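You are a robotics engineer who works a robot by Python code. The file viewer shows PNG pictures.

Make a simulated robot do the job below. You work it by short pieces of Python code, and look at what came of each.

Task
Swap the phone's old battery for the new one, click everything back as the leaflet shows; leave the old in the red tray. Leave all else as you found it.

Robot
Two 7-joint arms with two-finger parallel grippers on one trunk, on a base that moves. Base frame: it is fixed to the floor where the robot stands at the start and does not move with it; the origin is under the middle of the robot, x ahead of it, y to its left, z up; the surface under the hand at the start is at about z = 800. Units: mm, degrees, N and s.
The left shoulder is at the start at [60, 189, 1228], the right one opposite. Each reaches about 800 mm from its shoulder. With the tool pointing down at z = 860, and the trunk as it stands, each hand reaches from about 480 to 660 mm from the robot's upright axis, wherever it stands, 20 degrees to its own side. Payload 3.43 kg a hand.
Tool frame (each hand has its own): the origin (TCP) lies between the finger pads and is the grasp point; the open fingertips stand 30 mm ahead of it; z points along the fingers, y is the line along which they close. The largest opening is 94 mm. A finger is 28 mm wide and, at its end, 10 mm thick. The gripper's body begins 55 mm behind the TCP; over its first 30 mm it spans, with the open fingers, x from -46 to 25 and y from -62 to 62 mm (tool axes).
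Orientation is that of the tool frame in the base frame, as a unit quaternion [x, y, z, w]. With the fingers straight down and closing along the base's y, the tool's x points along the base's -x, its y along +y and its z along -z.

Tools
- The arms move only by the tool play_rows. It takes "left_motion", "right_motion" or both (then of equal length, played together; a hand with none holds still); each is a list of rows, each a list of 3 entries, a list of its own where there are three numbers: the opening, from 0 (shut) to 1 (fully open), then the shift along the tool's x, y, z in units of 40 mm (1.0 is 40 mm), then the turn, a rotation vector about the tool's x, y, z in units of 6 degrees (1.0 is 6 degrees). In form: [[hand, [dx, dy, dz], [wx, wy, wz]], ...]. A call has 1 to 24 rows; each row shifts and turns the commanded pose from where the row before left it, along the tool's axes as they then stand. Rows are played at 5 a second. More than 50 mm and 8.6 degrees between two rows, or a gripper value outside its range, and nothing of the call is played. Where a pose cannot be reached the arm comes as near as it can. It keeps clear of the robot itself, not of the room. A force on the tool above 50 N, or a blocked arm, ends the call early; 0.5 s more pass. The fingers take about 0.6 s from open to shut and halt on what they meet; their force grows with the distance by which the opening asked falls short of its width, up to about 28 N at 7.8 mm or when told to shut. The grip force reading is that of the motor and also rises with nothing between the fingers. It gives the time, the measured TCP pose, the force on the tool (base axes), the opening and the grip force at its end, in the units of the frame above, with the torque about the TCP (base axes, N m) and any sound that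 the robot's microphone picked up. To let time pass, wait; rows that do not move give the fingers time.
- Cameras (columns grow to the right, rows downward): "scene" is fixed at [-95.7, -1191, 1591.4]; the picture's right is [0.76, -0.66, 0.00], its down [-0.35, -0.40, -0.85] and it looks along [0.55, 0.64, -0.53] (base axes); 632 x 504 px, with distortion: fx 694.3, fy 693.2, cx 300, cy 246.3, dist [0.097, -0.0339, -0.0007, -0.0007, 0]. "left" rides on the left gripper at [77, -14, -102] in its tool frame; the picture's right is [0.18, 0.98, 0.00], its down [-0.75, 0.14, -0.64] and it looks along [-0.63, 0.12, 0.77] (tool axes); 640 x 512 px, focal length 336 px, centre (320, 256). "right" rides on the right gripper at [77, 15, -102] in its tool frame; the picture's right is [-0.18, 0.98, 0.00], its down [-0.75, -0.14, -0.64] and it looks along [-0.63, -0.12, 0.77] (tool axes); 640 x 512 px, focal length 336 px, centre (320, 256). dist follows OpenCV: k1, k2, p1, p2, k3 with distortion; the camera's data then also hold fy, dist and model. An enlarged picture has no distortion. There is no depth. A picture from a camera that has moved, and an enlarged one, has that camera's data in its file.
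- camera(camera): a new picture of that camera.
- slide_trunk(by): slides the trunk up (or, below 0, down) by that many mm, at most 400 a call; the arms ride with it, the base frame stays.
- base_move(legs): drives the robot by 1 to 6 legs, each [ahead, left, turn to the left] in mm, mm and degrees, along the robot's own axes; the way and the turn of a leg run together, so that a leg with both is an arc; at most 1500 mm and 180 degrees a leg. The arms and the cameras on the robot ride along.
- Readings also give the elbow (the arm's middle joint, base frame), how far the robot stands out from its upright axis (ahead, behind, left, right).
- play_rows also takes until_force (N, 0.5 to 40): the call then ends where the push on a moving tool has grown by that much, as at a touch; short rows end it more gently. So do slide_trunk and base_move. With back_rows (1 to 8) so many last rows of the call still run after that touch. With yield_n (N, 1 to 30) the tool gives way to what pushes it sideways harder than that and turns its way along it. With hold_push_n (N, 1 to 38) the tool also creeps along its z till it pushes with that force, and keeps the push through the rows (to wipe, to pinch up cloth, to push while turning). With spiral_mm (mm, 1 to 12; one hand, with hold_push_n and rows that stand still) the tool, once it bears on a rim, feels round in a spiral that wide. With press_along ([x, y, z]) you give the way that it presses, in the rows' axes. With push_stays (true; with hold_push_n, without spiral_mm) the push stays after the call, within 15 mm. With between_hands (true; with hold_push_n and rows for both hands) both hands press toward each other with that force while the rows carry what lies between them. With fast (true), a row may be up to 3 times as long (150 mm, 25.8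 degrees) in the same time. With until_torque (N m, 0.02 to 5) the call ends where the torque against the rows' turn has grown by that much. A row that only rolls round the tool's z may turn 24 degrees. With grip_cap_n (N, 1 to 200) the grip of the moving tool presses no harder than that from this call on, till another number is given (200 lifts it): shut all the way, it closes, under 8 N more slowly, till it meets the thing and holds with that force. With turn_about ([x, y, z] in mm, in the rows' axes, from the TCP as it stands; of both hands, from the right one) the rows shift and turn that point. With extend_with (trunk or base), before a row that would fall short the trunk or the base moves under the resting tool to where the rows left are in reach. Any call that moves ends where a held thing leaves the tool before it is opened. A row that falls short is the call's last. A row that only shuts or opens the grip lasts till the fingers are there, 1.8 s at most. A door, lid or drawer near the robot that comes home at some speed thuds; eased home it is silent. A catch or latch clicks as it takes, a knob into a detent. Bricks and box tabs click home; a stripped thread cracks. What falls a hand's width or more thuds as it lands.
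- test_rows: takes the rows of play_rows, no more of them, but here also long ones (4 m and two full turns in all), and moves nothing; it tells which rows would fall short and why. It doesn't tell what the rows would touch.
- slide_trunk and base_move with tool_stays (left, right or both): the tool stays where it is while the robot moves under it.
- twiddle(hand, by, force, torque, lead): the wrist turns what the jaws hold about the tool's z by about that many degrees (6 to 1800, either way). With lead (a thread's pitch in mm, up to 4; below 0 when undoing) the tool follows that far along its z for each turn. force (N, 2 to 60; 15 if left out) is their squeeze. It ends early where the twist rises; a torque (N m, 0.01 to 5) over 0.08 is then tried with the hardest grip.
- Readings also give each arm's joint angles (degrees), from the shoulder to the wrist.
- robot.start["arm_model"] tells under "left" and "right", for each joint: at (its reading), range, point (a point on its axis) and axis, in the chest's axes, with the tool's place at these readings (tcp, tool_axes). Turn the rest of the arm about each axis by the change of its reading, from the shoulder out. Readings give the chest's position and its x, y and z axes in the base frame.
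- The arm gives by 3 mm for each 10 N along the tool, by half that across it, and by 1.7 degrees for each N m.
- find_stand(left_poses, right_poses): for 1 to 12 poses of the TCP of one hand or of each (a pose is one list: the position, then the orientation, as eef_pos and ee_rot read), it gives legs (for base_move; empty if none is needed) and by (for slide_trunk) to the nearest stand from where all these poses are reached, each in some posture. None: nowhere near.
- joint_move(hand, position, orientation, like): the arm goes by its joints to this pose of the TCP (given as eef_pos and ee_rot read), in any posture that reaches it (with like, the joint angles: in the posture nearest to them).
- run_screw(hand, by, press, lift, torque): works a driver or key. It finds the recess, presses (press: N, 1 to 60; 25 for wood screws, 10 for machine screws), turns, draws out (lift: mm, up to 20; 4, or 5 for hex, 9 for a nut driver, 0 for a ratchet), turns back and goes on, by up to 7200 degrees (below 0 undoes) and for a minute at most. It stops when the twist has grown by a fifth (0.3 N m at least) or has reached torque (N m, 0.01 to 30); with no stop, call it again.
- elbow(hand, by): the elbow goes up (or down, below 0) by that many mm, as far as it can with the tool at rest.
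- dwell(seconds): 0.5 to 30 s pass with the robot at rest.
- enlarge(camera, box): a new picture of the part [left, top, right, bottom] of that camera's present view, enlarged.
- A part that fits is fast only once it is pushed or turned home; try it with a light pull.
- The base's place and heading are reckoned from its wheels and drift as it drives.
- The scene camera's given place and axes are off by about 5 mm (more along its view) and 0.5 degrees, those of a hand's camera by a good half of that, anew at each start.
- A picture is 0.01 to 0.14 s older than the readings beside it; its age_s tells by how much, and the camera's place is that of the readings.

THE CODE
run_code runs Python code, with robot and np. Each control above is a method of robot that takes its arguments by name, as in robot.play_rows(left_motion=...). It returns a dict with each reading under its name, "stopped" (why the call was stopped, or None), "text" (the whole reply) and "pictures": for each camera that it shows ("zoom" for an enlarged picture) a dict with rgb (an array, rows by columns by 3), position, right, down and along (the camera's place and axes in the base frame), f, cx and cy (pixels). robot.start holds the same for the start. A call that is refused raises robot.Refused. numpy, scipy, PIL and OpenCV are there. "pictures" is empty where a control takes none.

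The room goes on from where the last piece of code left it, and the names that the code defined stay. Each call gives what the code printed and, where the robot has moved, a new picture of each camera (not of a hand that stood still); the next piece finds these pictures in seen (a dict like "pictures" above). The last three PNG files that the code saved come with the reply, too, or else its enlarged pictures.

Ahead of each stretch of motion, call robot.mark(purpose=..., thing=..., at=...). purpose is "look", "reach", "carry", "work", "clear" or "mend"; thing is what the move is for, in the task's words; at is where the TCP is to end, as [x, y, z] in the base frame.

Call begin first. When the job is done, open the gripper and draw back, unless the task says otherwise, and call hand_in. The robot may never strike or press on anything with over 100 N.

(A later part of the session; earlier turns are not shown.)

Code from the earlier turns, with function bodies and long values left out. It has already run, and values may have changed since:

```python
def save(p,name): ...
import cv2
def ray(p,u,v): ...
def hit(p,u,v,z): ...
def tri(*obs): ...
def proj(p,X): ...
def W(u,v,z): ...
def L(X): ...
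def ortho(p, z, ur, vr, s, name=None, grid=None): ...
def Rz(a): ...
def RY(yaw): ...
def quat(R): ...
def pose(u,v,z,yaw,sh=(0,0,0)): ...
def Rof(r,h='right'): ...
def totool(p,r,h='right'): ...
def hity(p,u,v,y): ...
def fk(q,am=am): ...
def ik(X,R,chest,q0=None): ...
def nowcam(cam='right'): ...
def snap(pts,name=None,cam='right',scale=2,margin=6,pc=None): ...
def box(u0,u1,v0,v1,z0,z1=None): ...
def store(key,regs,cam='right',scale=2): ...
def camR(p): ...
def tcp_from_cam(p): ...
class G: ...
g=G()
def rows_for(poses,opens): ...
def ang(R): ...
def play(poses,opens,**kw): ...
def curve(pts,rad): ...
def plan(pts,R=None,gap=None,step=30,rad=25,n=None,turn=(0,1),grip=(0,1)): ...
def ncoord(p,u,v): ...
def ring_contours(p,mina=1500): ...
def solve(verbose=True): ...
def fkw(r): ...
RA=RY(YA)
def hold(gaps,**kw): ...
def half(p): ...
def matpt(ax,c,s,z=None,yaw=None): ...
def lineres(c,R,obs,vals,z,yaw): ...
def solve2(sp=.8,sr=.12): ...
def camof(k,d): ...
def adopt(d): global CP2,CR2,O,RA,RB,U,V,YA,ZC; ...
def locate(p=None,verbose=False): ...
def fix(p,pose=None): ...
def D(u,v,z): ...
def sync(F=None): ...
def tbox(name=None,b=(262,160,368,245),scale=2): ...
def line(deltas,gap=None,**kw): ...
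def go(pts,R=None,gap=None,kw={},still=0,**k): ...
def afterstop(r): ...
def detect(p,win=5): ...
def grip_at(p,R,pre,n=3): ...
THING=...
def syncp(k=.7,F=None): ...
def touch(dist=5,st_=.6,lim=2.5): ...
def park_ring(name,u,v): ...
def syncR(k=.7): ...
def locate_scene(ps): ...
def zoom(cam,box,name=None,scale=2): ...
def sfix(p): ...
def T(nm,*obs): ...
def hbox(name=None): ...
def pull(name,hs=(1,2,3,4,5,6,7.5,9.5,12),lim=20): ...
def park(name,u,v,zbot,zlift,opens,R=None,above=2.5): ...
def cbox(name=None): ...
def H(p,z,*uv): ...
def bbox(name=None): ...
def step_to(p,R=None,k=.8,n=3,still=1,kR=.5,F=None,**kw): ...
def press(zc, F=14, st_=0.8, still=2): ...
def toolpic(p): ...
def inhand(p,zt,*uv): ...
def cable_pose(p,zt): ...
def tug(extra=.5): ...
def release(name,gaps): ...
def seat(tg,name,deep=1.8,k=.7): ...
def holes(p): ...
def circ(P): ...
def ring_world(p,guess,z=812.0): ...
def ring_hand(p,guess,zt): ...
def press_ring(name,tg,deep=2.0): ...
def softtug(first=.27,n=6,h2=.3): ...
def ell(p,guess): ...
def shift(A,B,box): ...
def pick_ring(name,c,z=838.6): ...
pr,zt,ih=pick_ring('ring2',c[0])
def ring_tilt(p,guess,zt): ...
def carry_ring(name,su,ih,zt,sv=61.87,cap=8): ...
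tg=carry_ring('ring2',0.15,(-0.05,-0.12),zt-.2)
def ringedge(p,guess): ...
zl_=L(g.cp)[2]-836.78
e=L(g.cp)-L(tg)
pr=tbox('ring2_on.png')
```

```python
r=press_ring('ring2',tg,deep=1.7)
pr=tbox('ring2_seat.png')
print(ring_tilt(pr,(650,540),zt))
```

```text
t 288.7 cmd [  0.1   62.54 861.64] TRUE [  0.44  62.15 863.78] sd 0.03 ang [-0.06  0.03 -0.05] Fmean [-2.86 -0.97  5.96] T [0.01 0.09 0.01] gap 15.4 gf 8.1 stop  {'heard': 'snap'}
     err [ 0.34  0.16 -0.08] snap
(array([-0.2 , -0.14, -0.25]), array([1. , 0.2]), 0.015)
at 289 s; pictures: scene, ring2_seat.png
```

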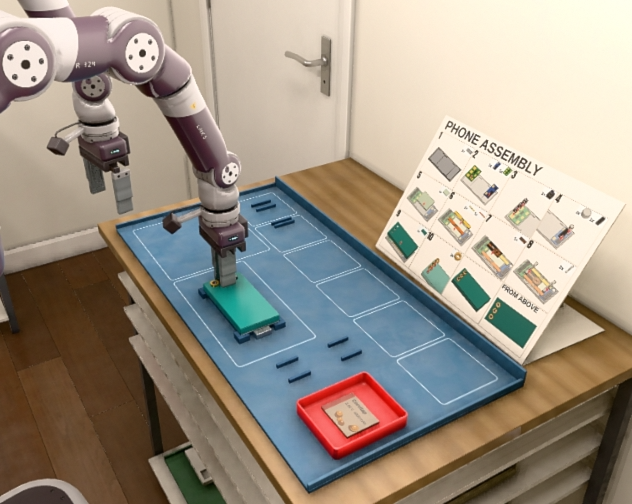

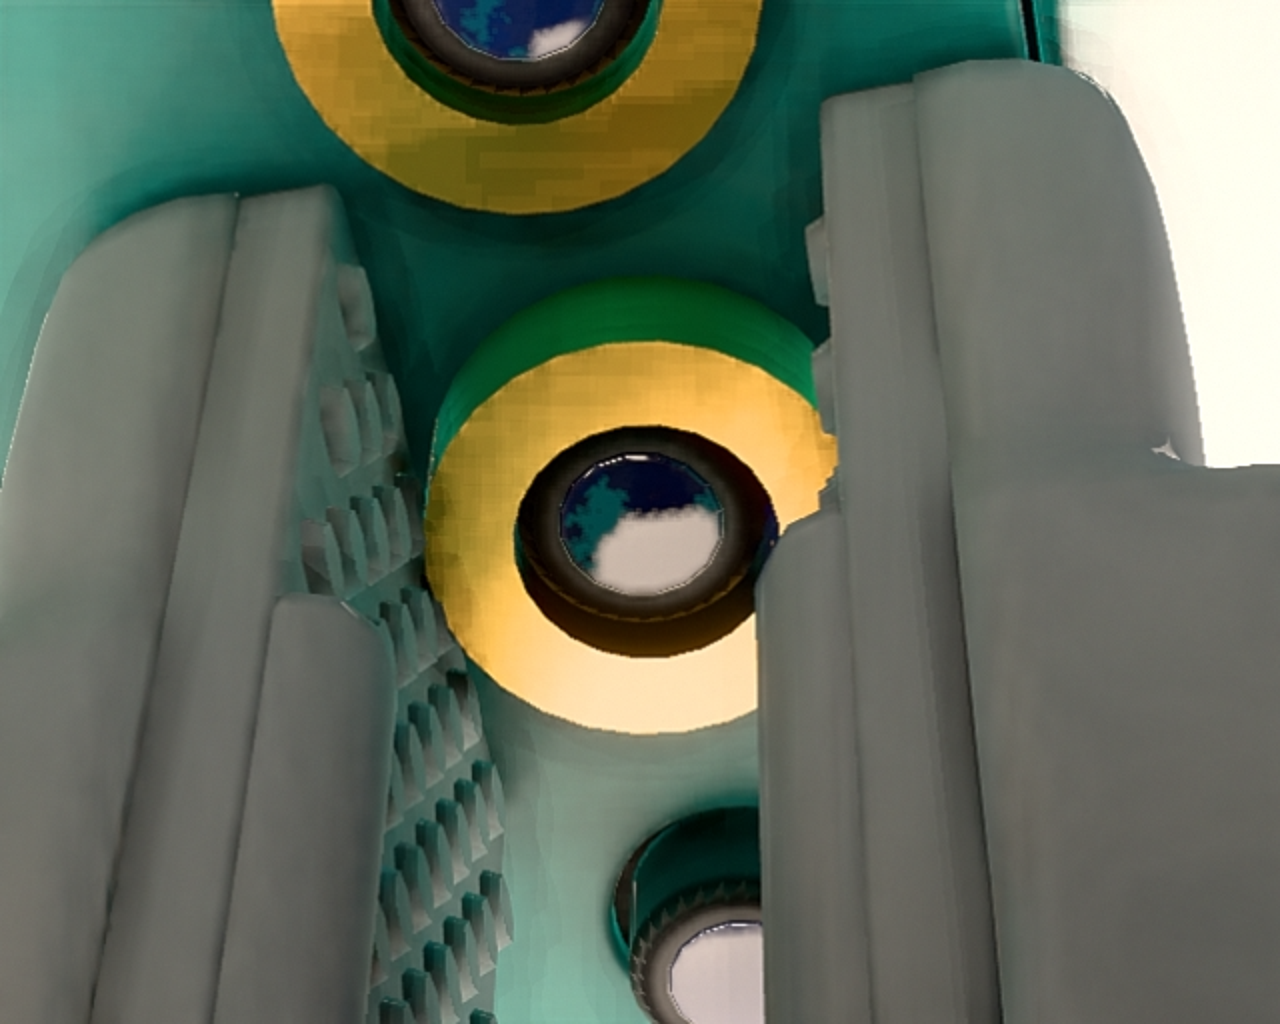

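```python
robot.mark(purpose='clear',thing=THING['ring2'],at=(g.cp+D(0,0,15)).tolist())
r=play([(g.p+D(-.2,-.1,h),g.R) for h in (.7,1.1,1.6,2.2)],[0,17/94,20/94,23/94])
print(r.get('heard'))
pr=tbox('ring2_rel.png')
zt_=L(g.cp)[2]-837.7
print(ring_tilt(pr,(650,540),zt_), ring_world(pr,(650,540),837.7))
```

```text
t 290.4 cmd [ -0.1   62.44 863.84] TRUE [ -0.38  61.65 865.26] sd 0.03 ang [-0.04  0.01 -0.09] F [-0.13  0.18  0.  ] T [ 0.01 -0.03  0.02] gap 23.2 gf 0.1 stop  {'heard': 'pop'}
pop
(array([-0.82,  0.45,  0.26]), array([-0.5, -0.1]), 0.015) (array([ 0.29, 62.09,  4.74]), np.float64(0.014891043046648456), 60)
at 290 s; pictures: scene, right, ring2_rel.png
```

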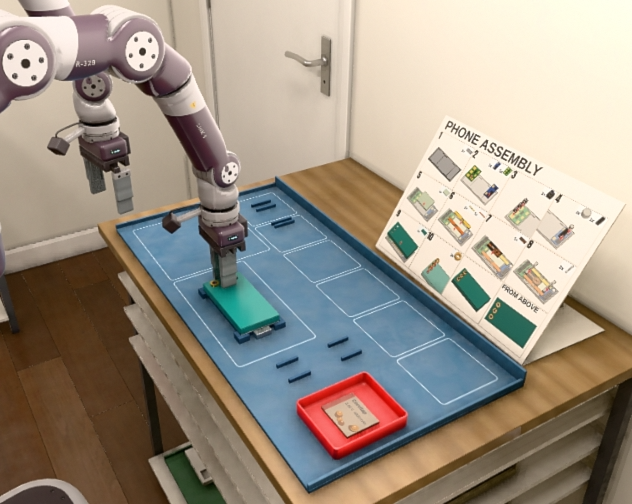

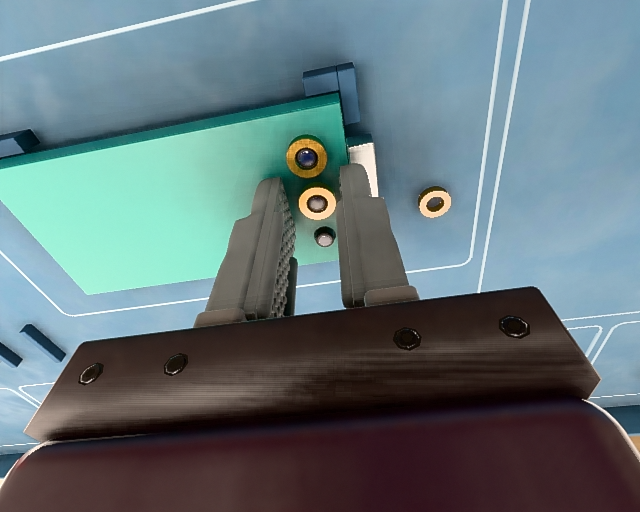

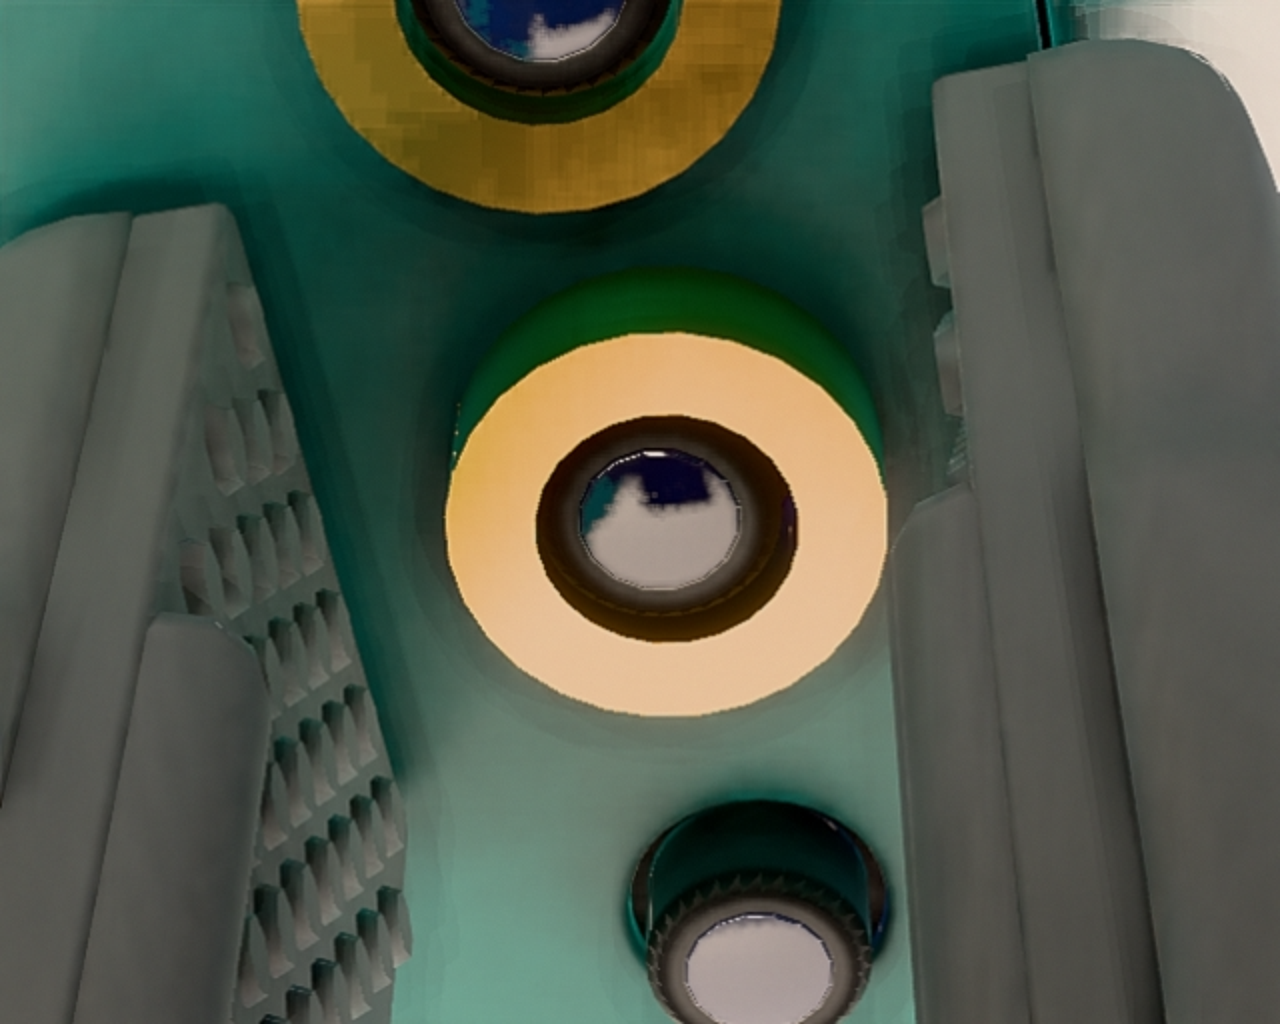

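```python
robot.mark(purpose='mend',thing=THING['ring2'],at=W(0.15,61.87,865.2).tolist())
d=D(.2,.1,0)
r=play([(g.p+d*f,g.R) for f in (.6,1,1,1)],[19/94,0,0,0],grip_cap_n=7.5)
print(r.get('heard'))
robot.mark(purpose='work',thing=THING['ring2'],at=g.cp.tolist())
r=line([D(0,0,-1),D(0,0,-1.8),D(0,0,-2.3),D(0,0,-2.3),D(0,0,-2.3)],grip_cap_n=14)
print(r.get('heard'))
pr=tbox('ring2_seat.png')
print(ring_tilt(pr,(650,530),L(g.cp)[2]-837.7), ring_world(pr,(650,530),837.7))
```

```text
t 292.0 cmd [  0.1   62.54 863.84] TRUE [ -0.34  61.92 865.35] sd 0.03 ang [-0.03  0.18 -0.04] Fmean [ 0.36 -0.33  0.07] T [0.03 0.02 0.02] gap 15.1 gf 6.0 stop  
None
t 293.1 cmd [  0.1   62.54 861.54] TRUE [  0.35  61.87 864.07] sd 0.03 ang [ 0.    0.16 -0.01] Fmean [-0.79  0.54  6.45] T [0.06 0.05 0.03] gap 15.3 gf 13.4 stop  {'heard': 'snap'}
snap
(array([-0.16, -0.07,  0.2 ]), array([-0.3,  0.1]), 0.014) (array([ 0.32, 61.8 ,  4.74]), np.float64(0.014666400545572778), 53)
at 293 s; pictures: scene, right, ring2_seat.png
```

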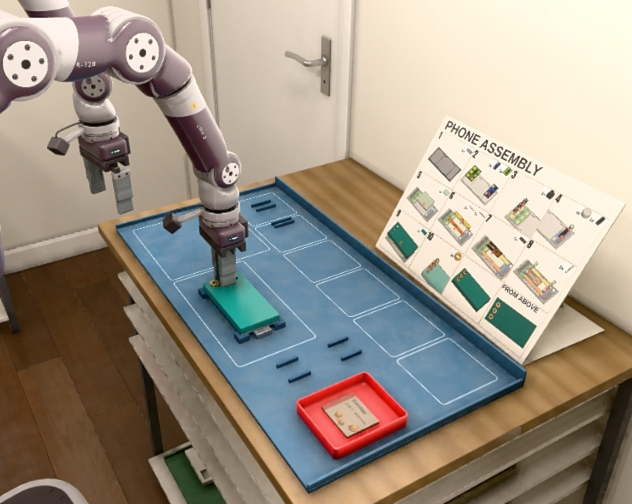

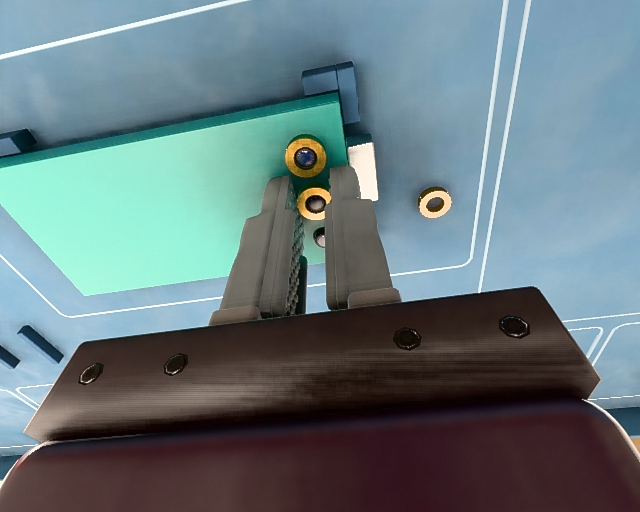

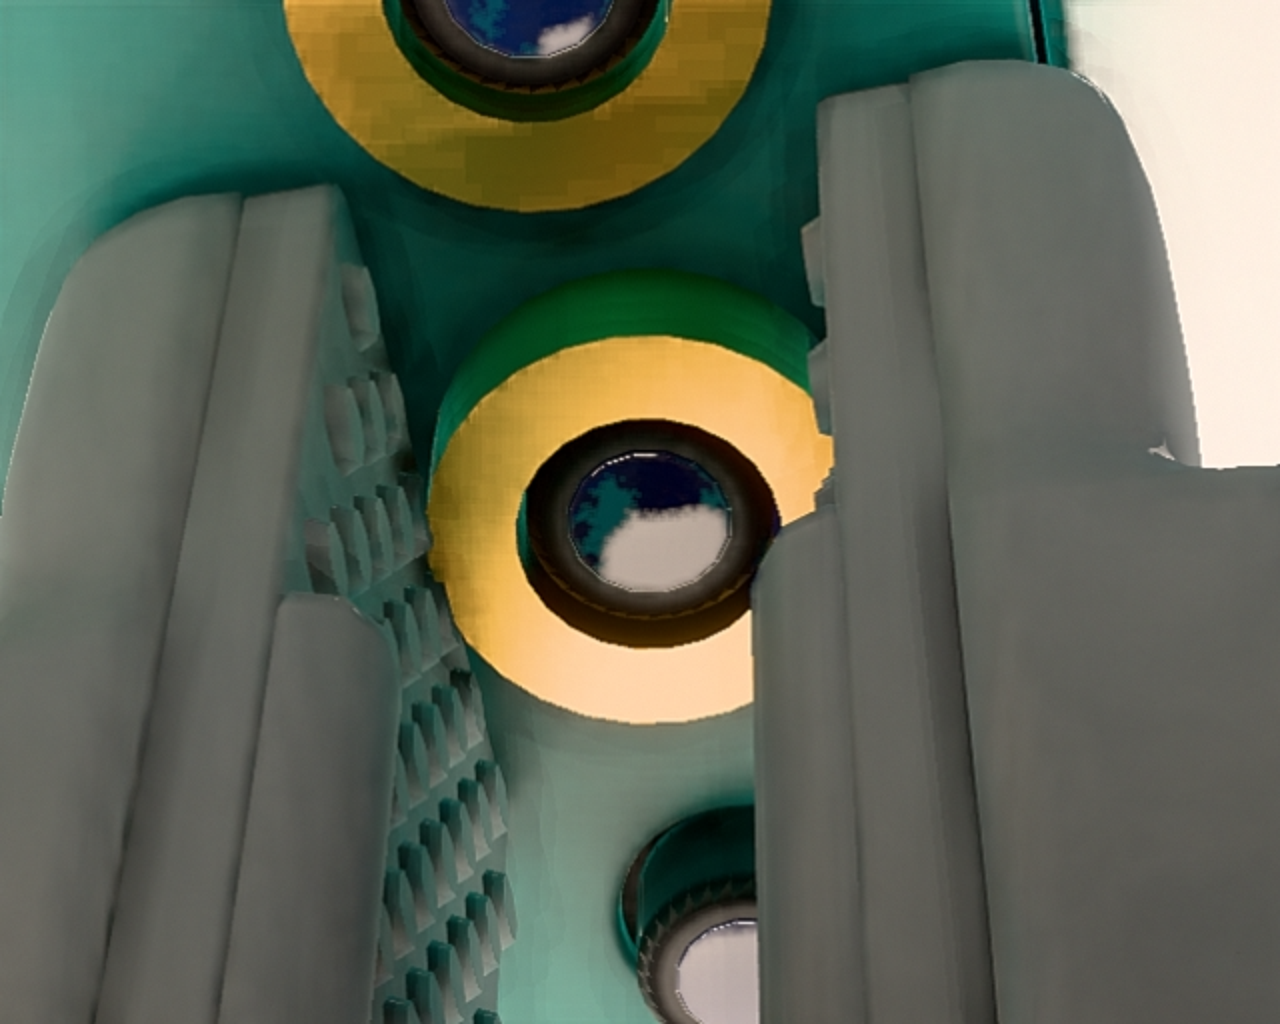

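```python
robot.mark(purpose='clear',thing=THING['ring2'],at=(g.cp+D(0,0,15)).tolist())
r=play([(g.p,g.R)]*3,[17/94,22/94,22/94])
print(r.get('heard'))
pr=tbox('ring2_rel.png')
print(ring_tilt(pr,(650,530),L(g.cp)[2]-837.7), ring_world(pr,(650,530),837.7))
```

```text
t 295.0 cmd [  0.1   62.54 861.54] TRUE [  1.24  62.14 864.17] sd 0.03 ang [-0.04  0.18 -0.26] Fmean [-0.11 -0.07 -0.01] T [-0.06 -0.02  0.01] gap 21.8 gf 0.1 stop  
None
(array([ 0.55, -0.29,  0.5 ]), array([ 0. , -0.2]), 0.015) (array([ 0.35, 61.78,  4.74]), np.float64(0.015740149348998145), 59)
at 295 s; pictures: scene, right, ring2_rel.png
```

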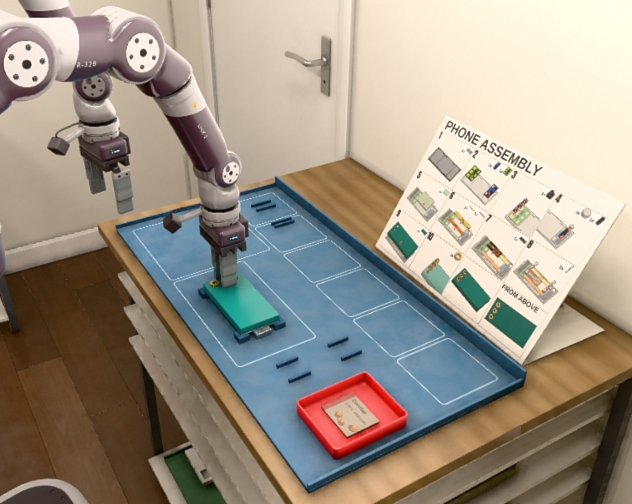

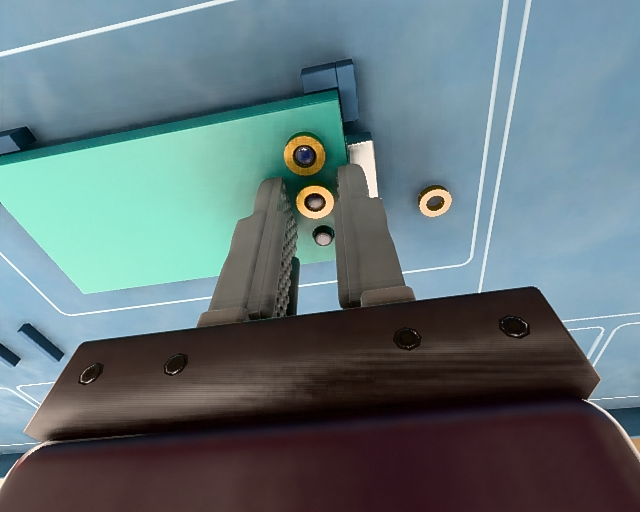

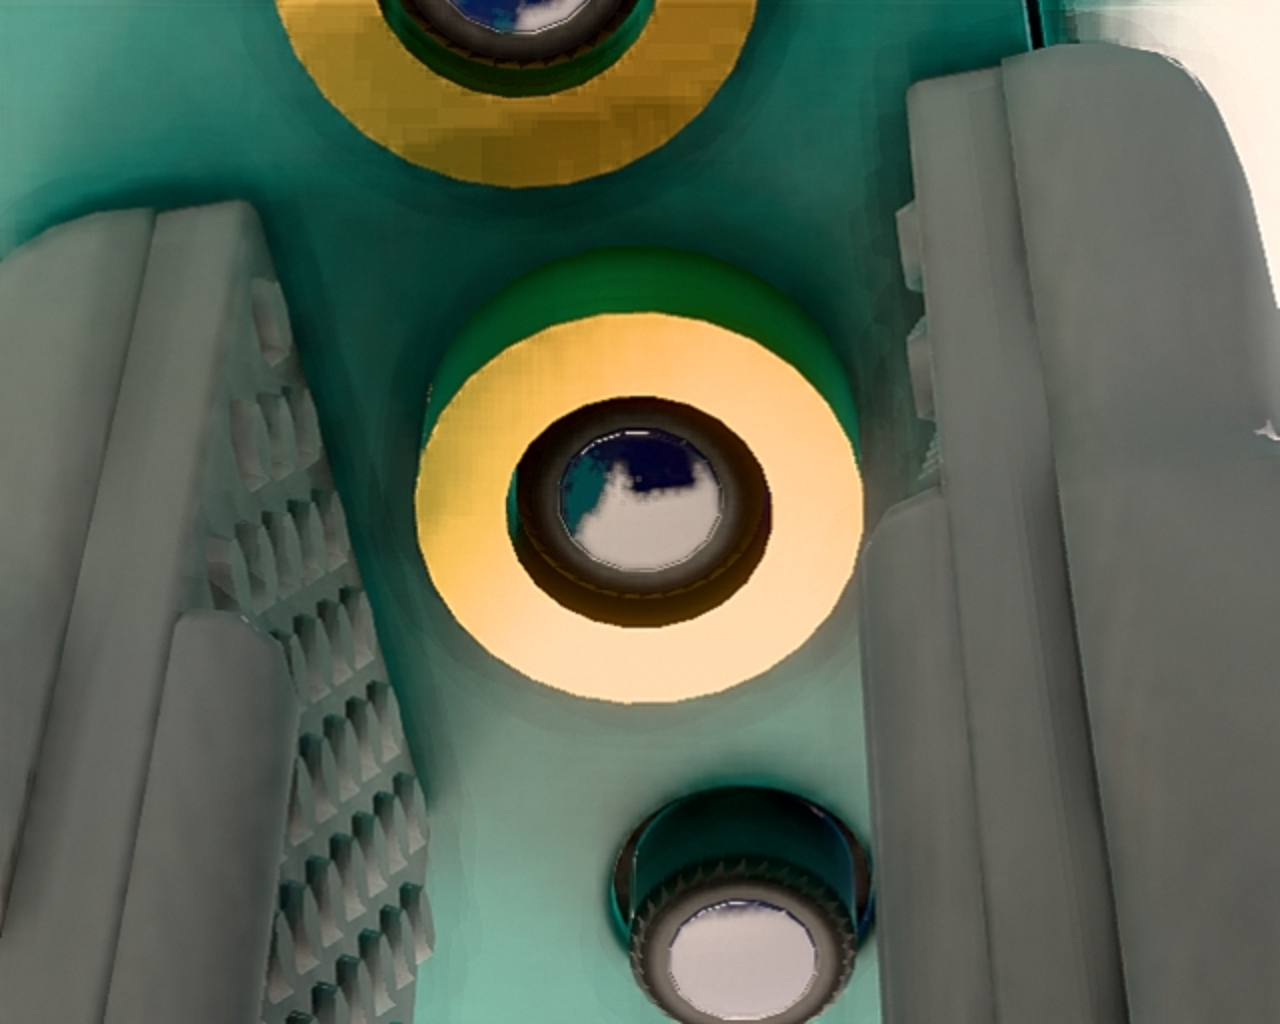

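```python
syncp(.85)
pb=W(27.0,119.85,838.6)
robot.mark(purpose='reach',thing=THING['ring3'],at=pb.tolist())
p0=L(g.p)
r=go([W(p0[0],p0[1],882),W(27.0,119.85,882),pb+D(0,0,9)],RA,23,still=1)
print(r.get('heard'))
pr=tbox('ring3_hover.png')
c=ring_world(pr,(645,385)); print(c)
```

```text
t 296.5 cmd [ 27.   119.85 847.6 ] TRUE [ 26.23 117.66 844.53] sd 0.24 ang [-0.03 -0.01 -0.02] F [-0.14 -0.33  0.4 ] T [-0.03 -0.02  0.02] gap 22.8 gf 0.1 stop  
None
(array([ 27.09, 119.78,   4.72]), np.float64(0.021105138907914434), 12)
at 297 s; pictures: scene, right, ring3_hover.png
```

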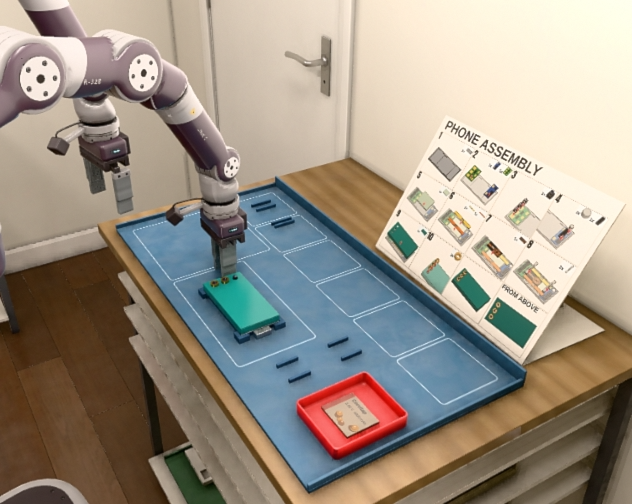

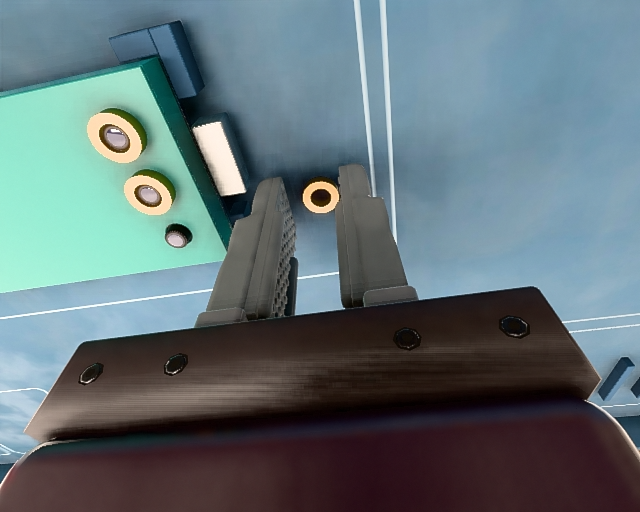

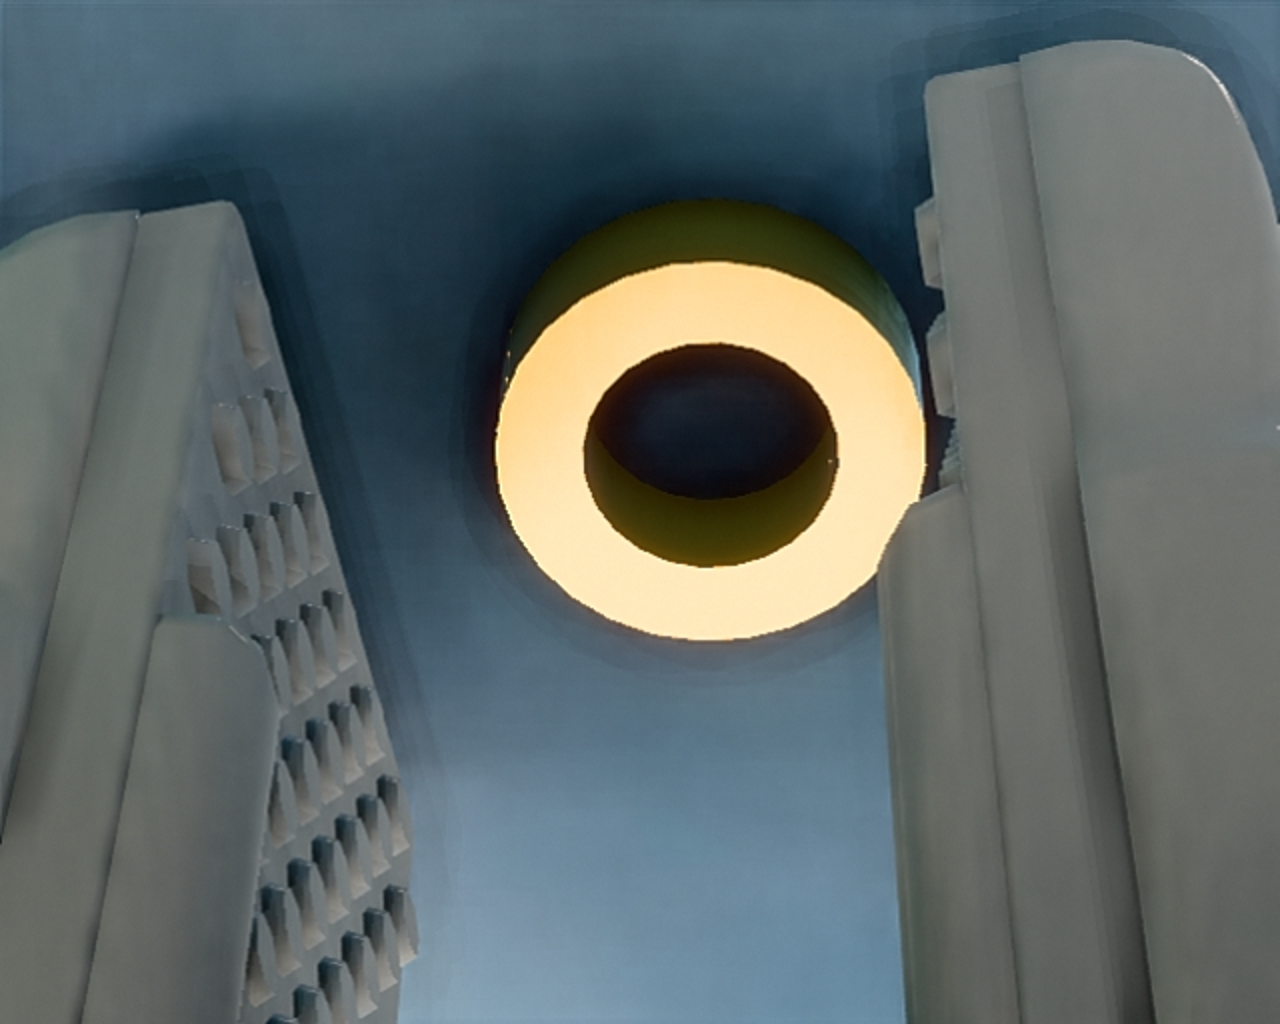

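```python
c=ring_world(pr,(711,455)); print(c)
pb=W(c[0][0],c[0][1],838.6)
robot.mark(purpose='reach',thing=THING['ring3'],at=pb.tolist())
syncp(.72)
p1=pb+D(0,0,1.8)
dd=p1-g.p
play([(g.p+dd*np.array([a,a,b]),RA) for a,b in ((.6,.25),(1,.65),(1,1),(1,1))],[23/94,23/94,20/94,20/94])
print(L(g.cp)-L(pb))
```

```text
(array([ 27.04, 119.74,   4.71]), np.float64(0.01605735149301335), 60)
t 297.4 cmd [ 27.04 119.74 840.4 ] TRUE [ 27.55 120.58 840.37] sd 0.18 ang [-0.04 -0.03  0.01] F [0.44 0.38 0.7 ] T [ 0.    0.   -0.01] gap 19.8 gf 0.0 stop  
[0.5  0.84 1.77]
at 297 s; pictures: scene, right
```

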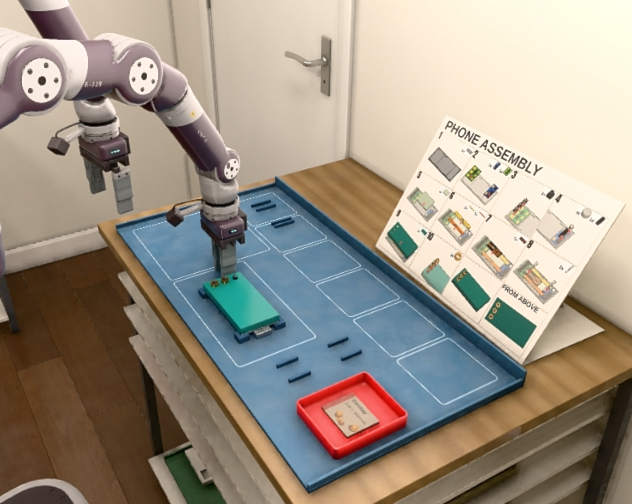

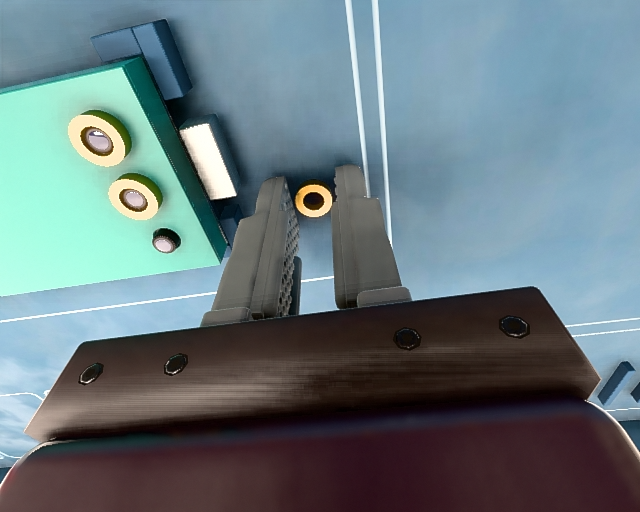

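```python
d=(pb-g.cp)*np.array([.5,.5,.85])
play([(g.p+d*f,g.R) for f in (.5,1,1,1,1)],[20/94,20/94,20/94,0,0],grip_cap_n=7)
pr=tbox('ring3_inhand.png')
zt=L(g.cp)[2]-812.0
ih=ring_hand(pr,(651,535),zt); print(zt,ih); print(ring_tilt(pr,(650,535),zt))
```

```text
t 298.7 cmd [ 26.79 119.31 838.89] TRUE [ 26.56 120.21 838.83] sd 0.18 ang [-0.02  0.03  0.02] Fmean [ 0.09 -0.09 -0.18] T [0.03 0.02 0.03] gap 15.7 gf 5.2 stop  
26.83425700859459 (array([-0.74, -0.38,  4.7 ]), np.float64(0.05420333287683299), 53)
(array([-0.41, -0.24, -0.65]), array([-0.4, -4.4]), 0.016)
at 299 s; pictures: scene, right, ring3_inhand.png
```

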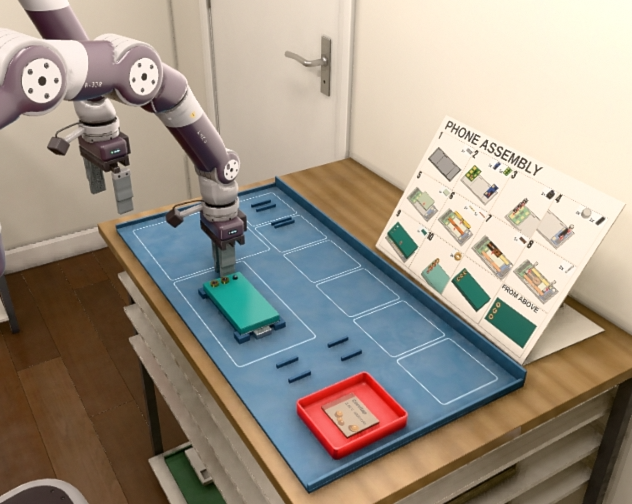

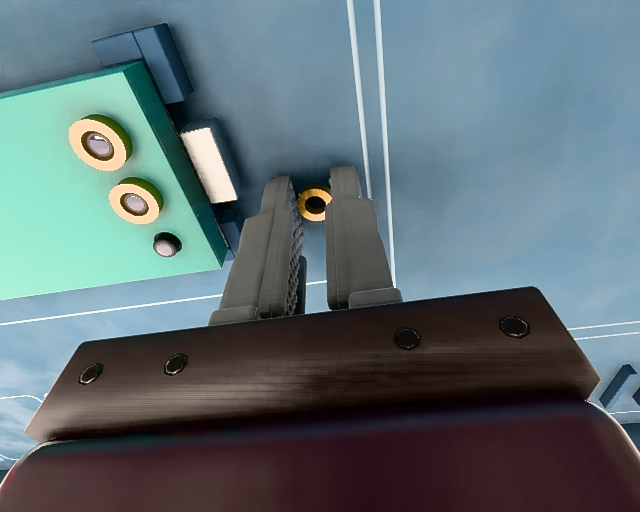

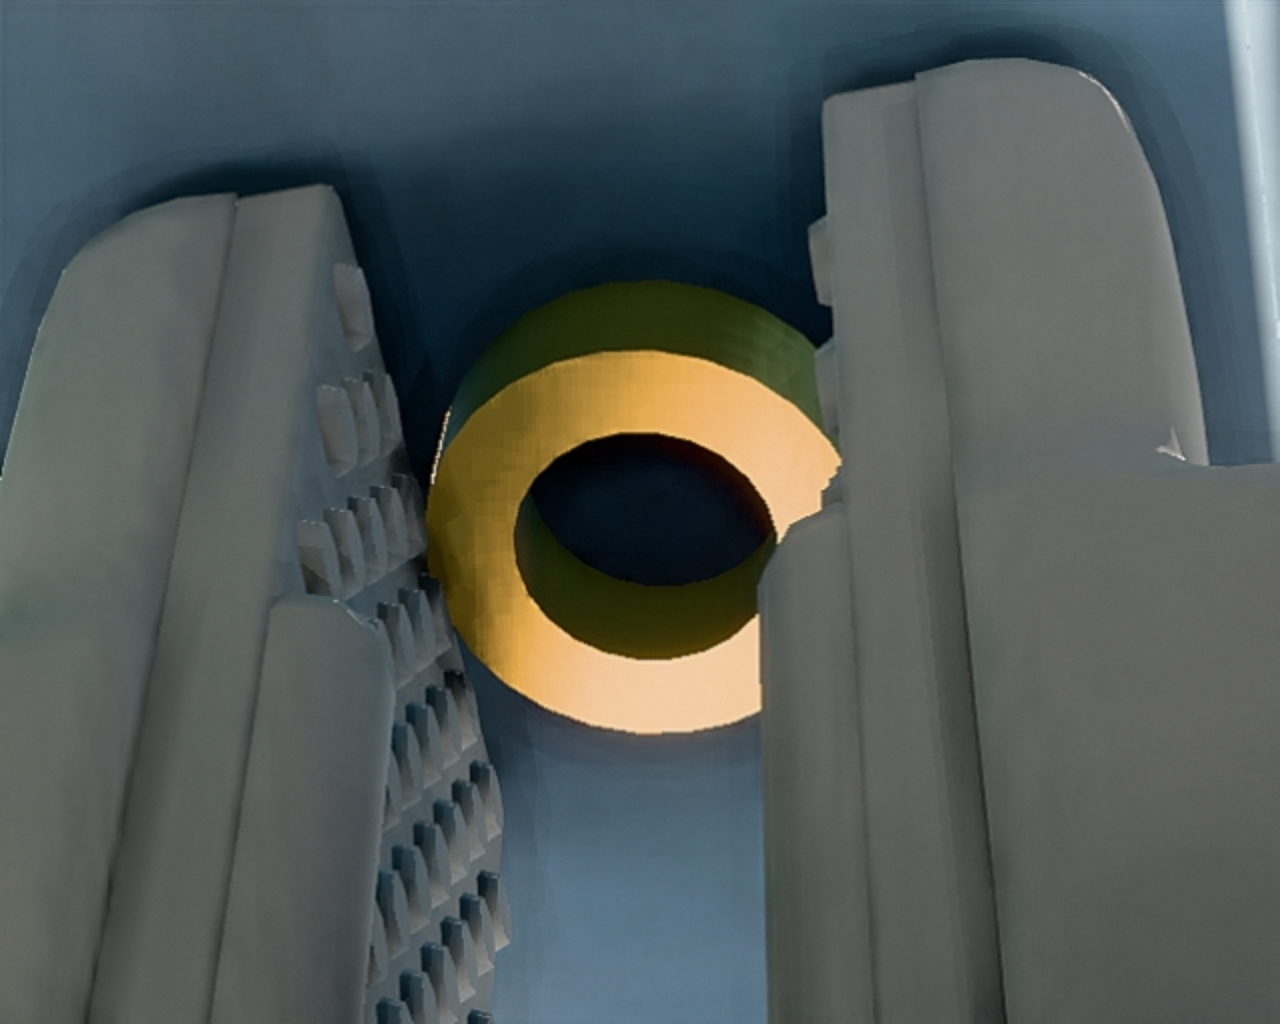

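```python
tg=carry_ring('ring3',21.3,(-0.36,0.12),26.3,sv=61.83)
pr=tbox('ring3_over.png')
print(L(tg),ring_tilt(pr,(650,545),zt))
```

```text
t 300.1 cmd [ 20.94  61.71 873.  ] TRUE [ 21.66  62.65 872.4 ] sd 0.04 ang [0.01 0.11 0.18] F [ 0.28  0.15 -0.7 ] T [-0.02 -0.01  0.  ] gap 15.7 gf 5.3 stop  
t 301.0 cmd [ 20.94  61.71 869.  ] TRUE [ 20.45  63.   868.69] sd 0.05 ang [0.01 0.06 0.06] F [ 0.71 -0.59  0.  ] T [ 0.03 -0.01  0.02] gap 15.7 gf 5.5 stop  
     err [-0.49  1.29 -0.31]
[ 20.94  61.71 864.  ] (array([-0.51, -0.26, -0.48]), array([-0.1, -4.7]), 0.015)
at 301 s; pictures: scene, right, ring3_over.png
```

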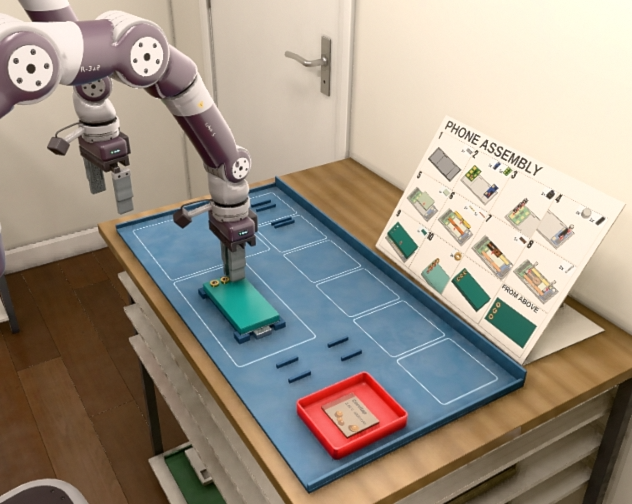

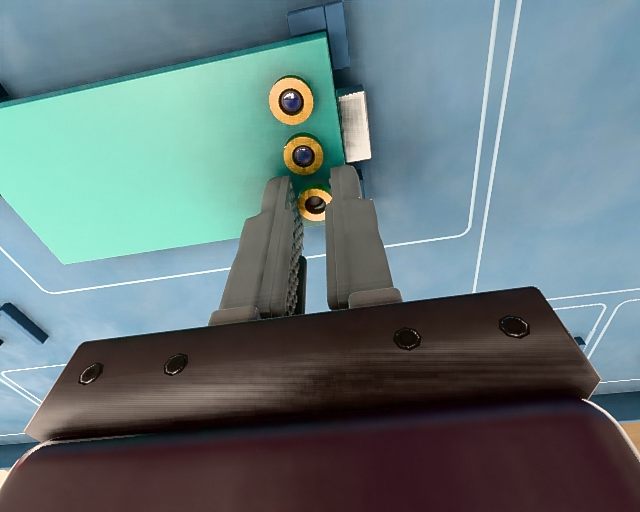

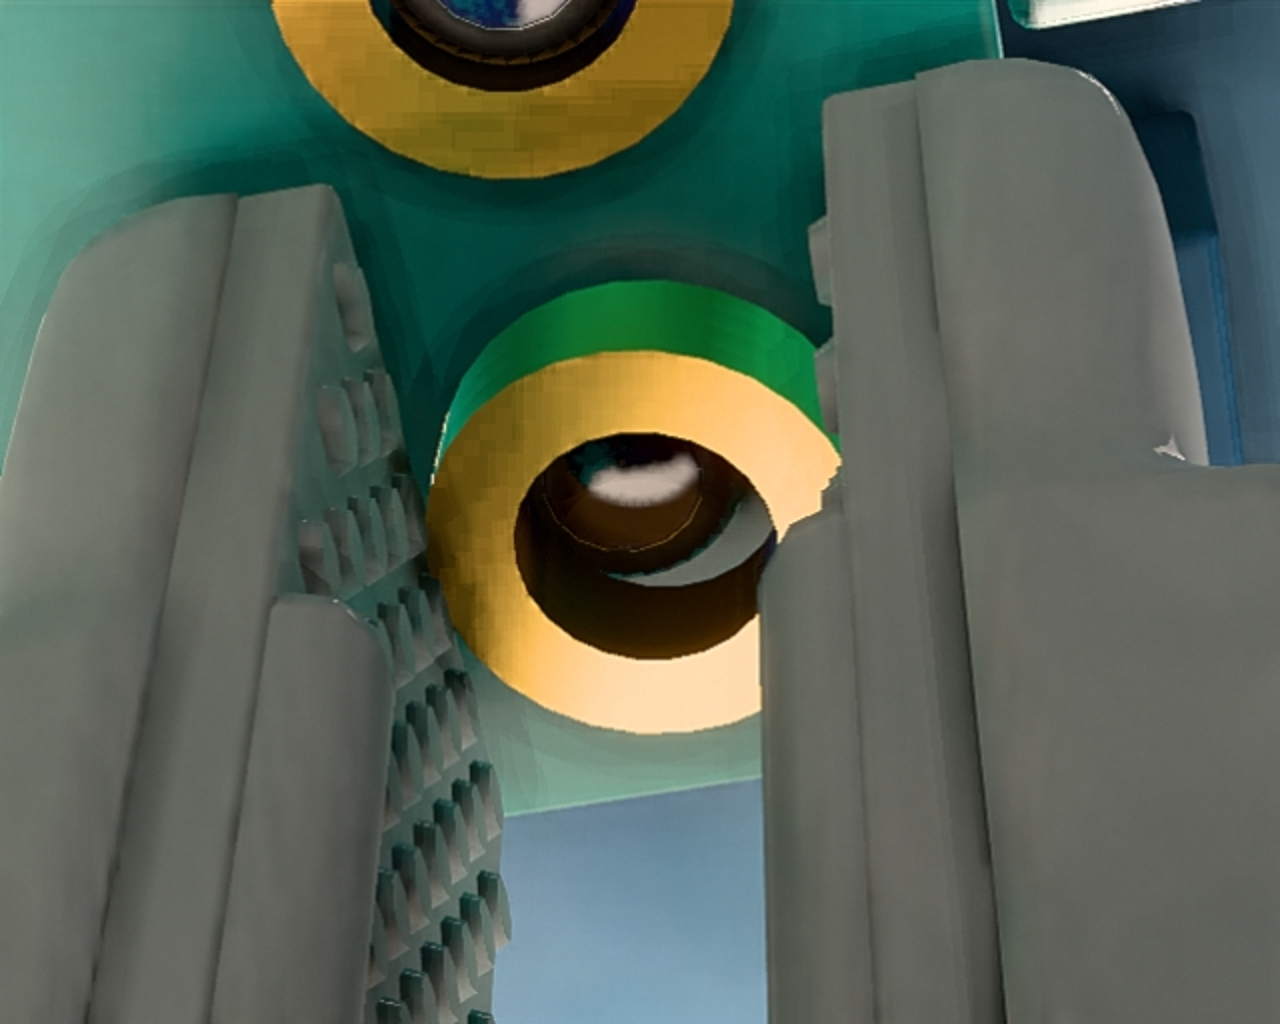

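```python
r=line([D(.1,-.45,-.1),D(.2,-.85,-.2),D(.2,-.85,-.2),D(.2,-.85,-.2)])
e=L(g.cp)-L(tg); print(e)
pr=tbox('ring3_over.png')
```

```text
t 301.9 cmd [ 21.14  60.86 868.8 ] TRUE [ 20.35  62.02 869.58] sd 0.04 ang [-0.    0.06  0.05] Fmean [0.69 0.03 0.03] T [ 0.    0.   -0.02] gap 15.7 gf 6.0 stop  
[-0.59  0.31  5.58]
at 302 s; pictures: scene, ring3_over.png
```

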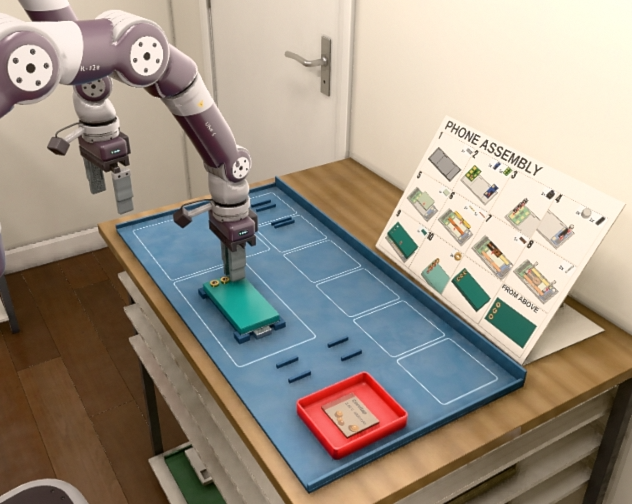

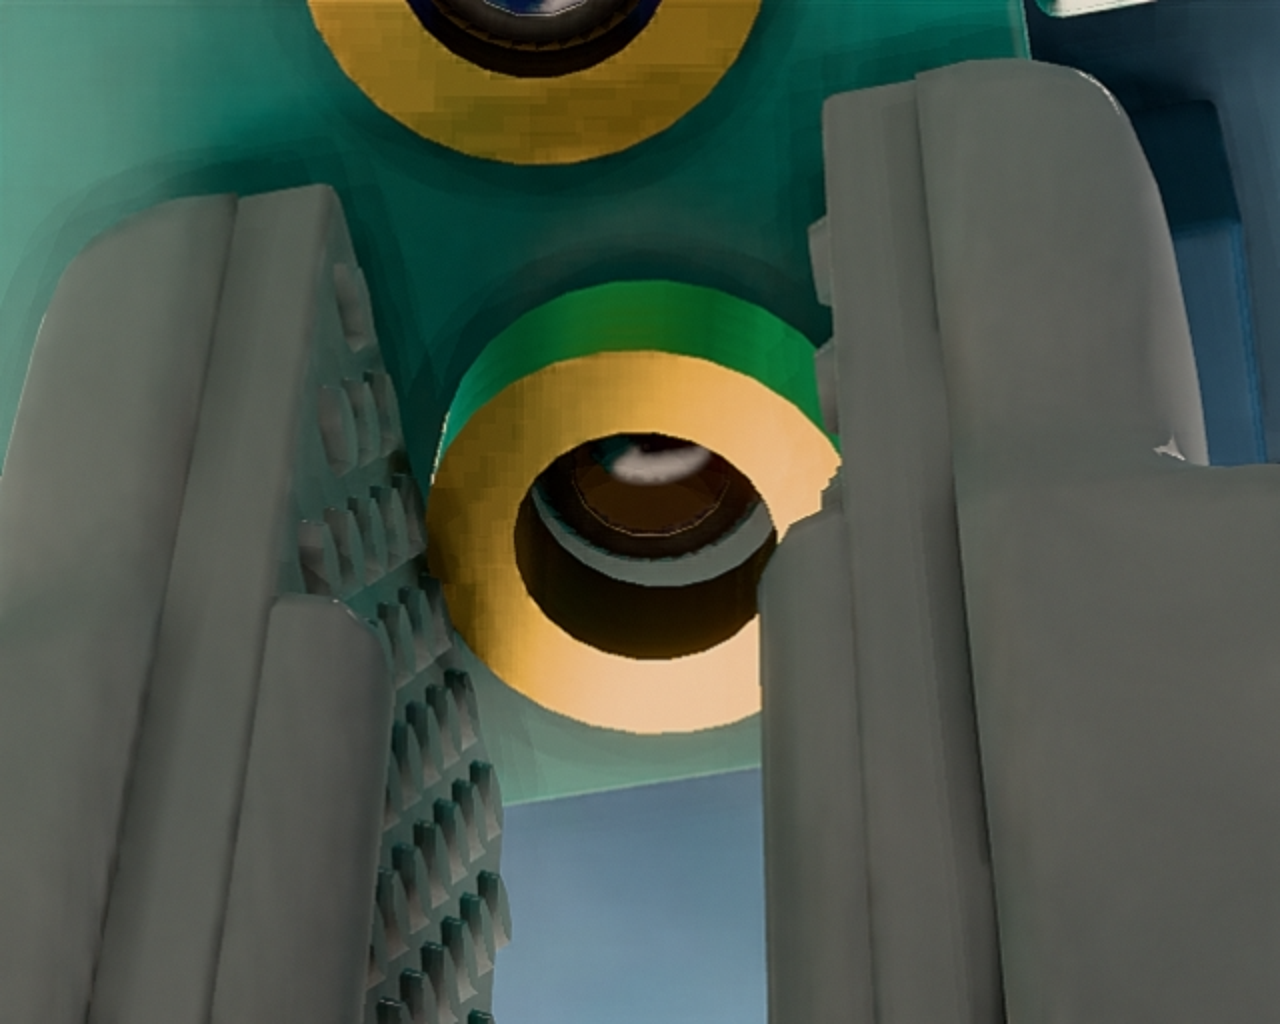

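```python
r=line([D(.15,-.1,-.5),D(.25,-.15,-1.1),D(.25,-.15,-1.6),D(.25,-.15,-1.6),D(.25,-.15,-1.6)])
e=L(g.cp)-L(tg); print(e)
pr=tbox('ring3_over.png')
```

```text
t 303.0 cmd [ 21.39  60.71 867.2 ] TRUE [ 20.87  60.97 868.65] sd 0.04 ang [0.01 0.08 0.07] Fmean [-0.19 -0.26 -0.4 ] T [0.01 0.   0.03] gap 15.7 gf 5.0 stop  
[-0.07 -0.74  4.65]
at 303 s; pictures: scene, ring3_over.png
```

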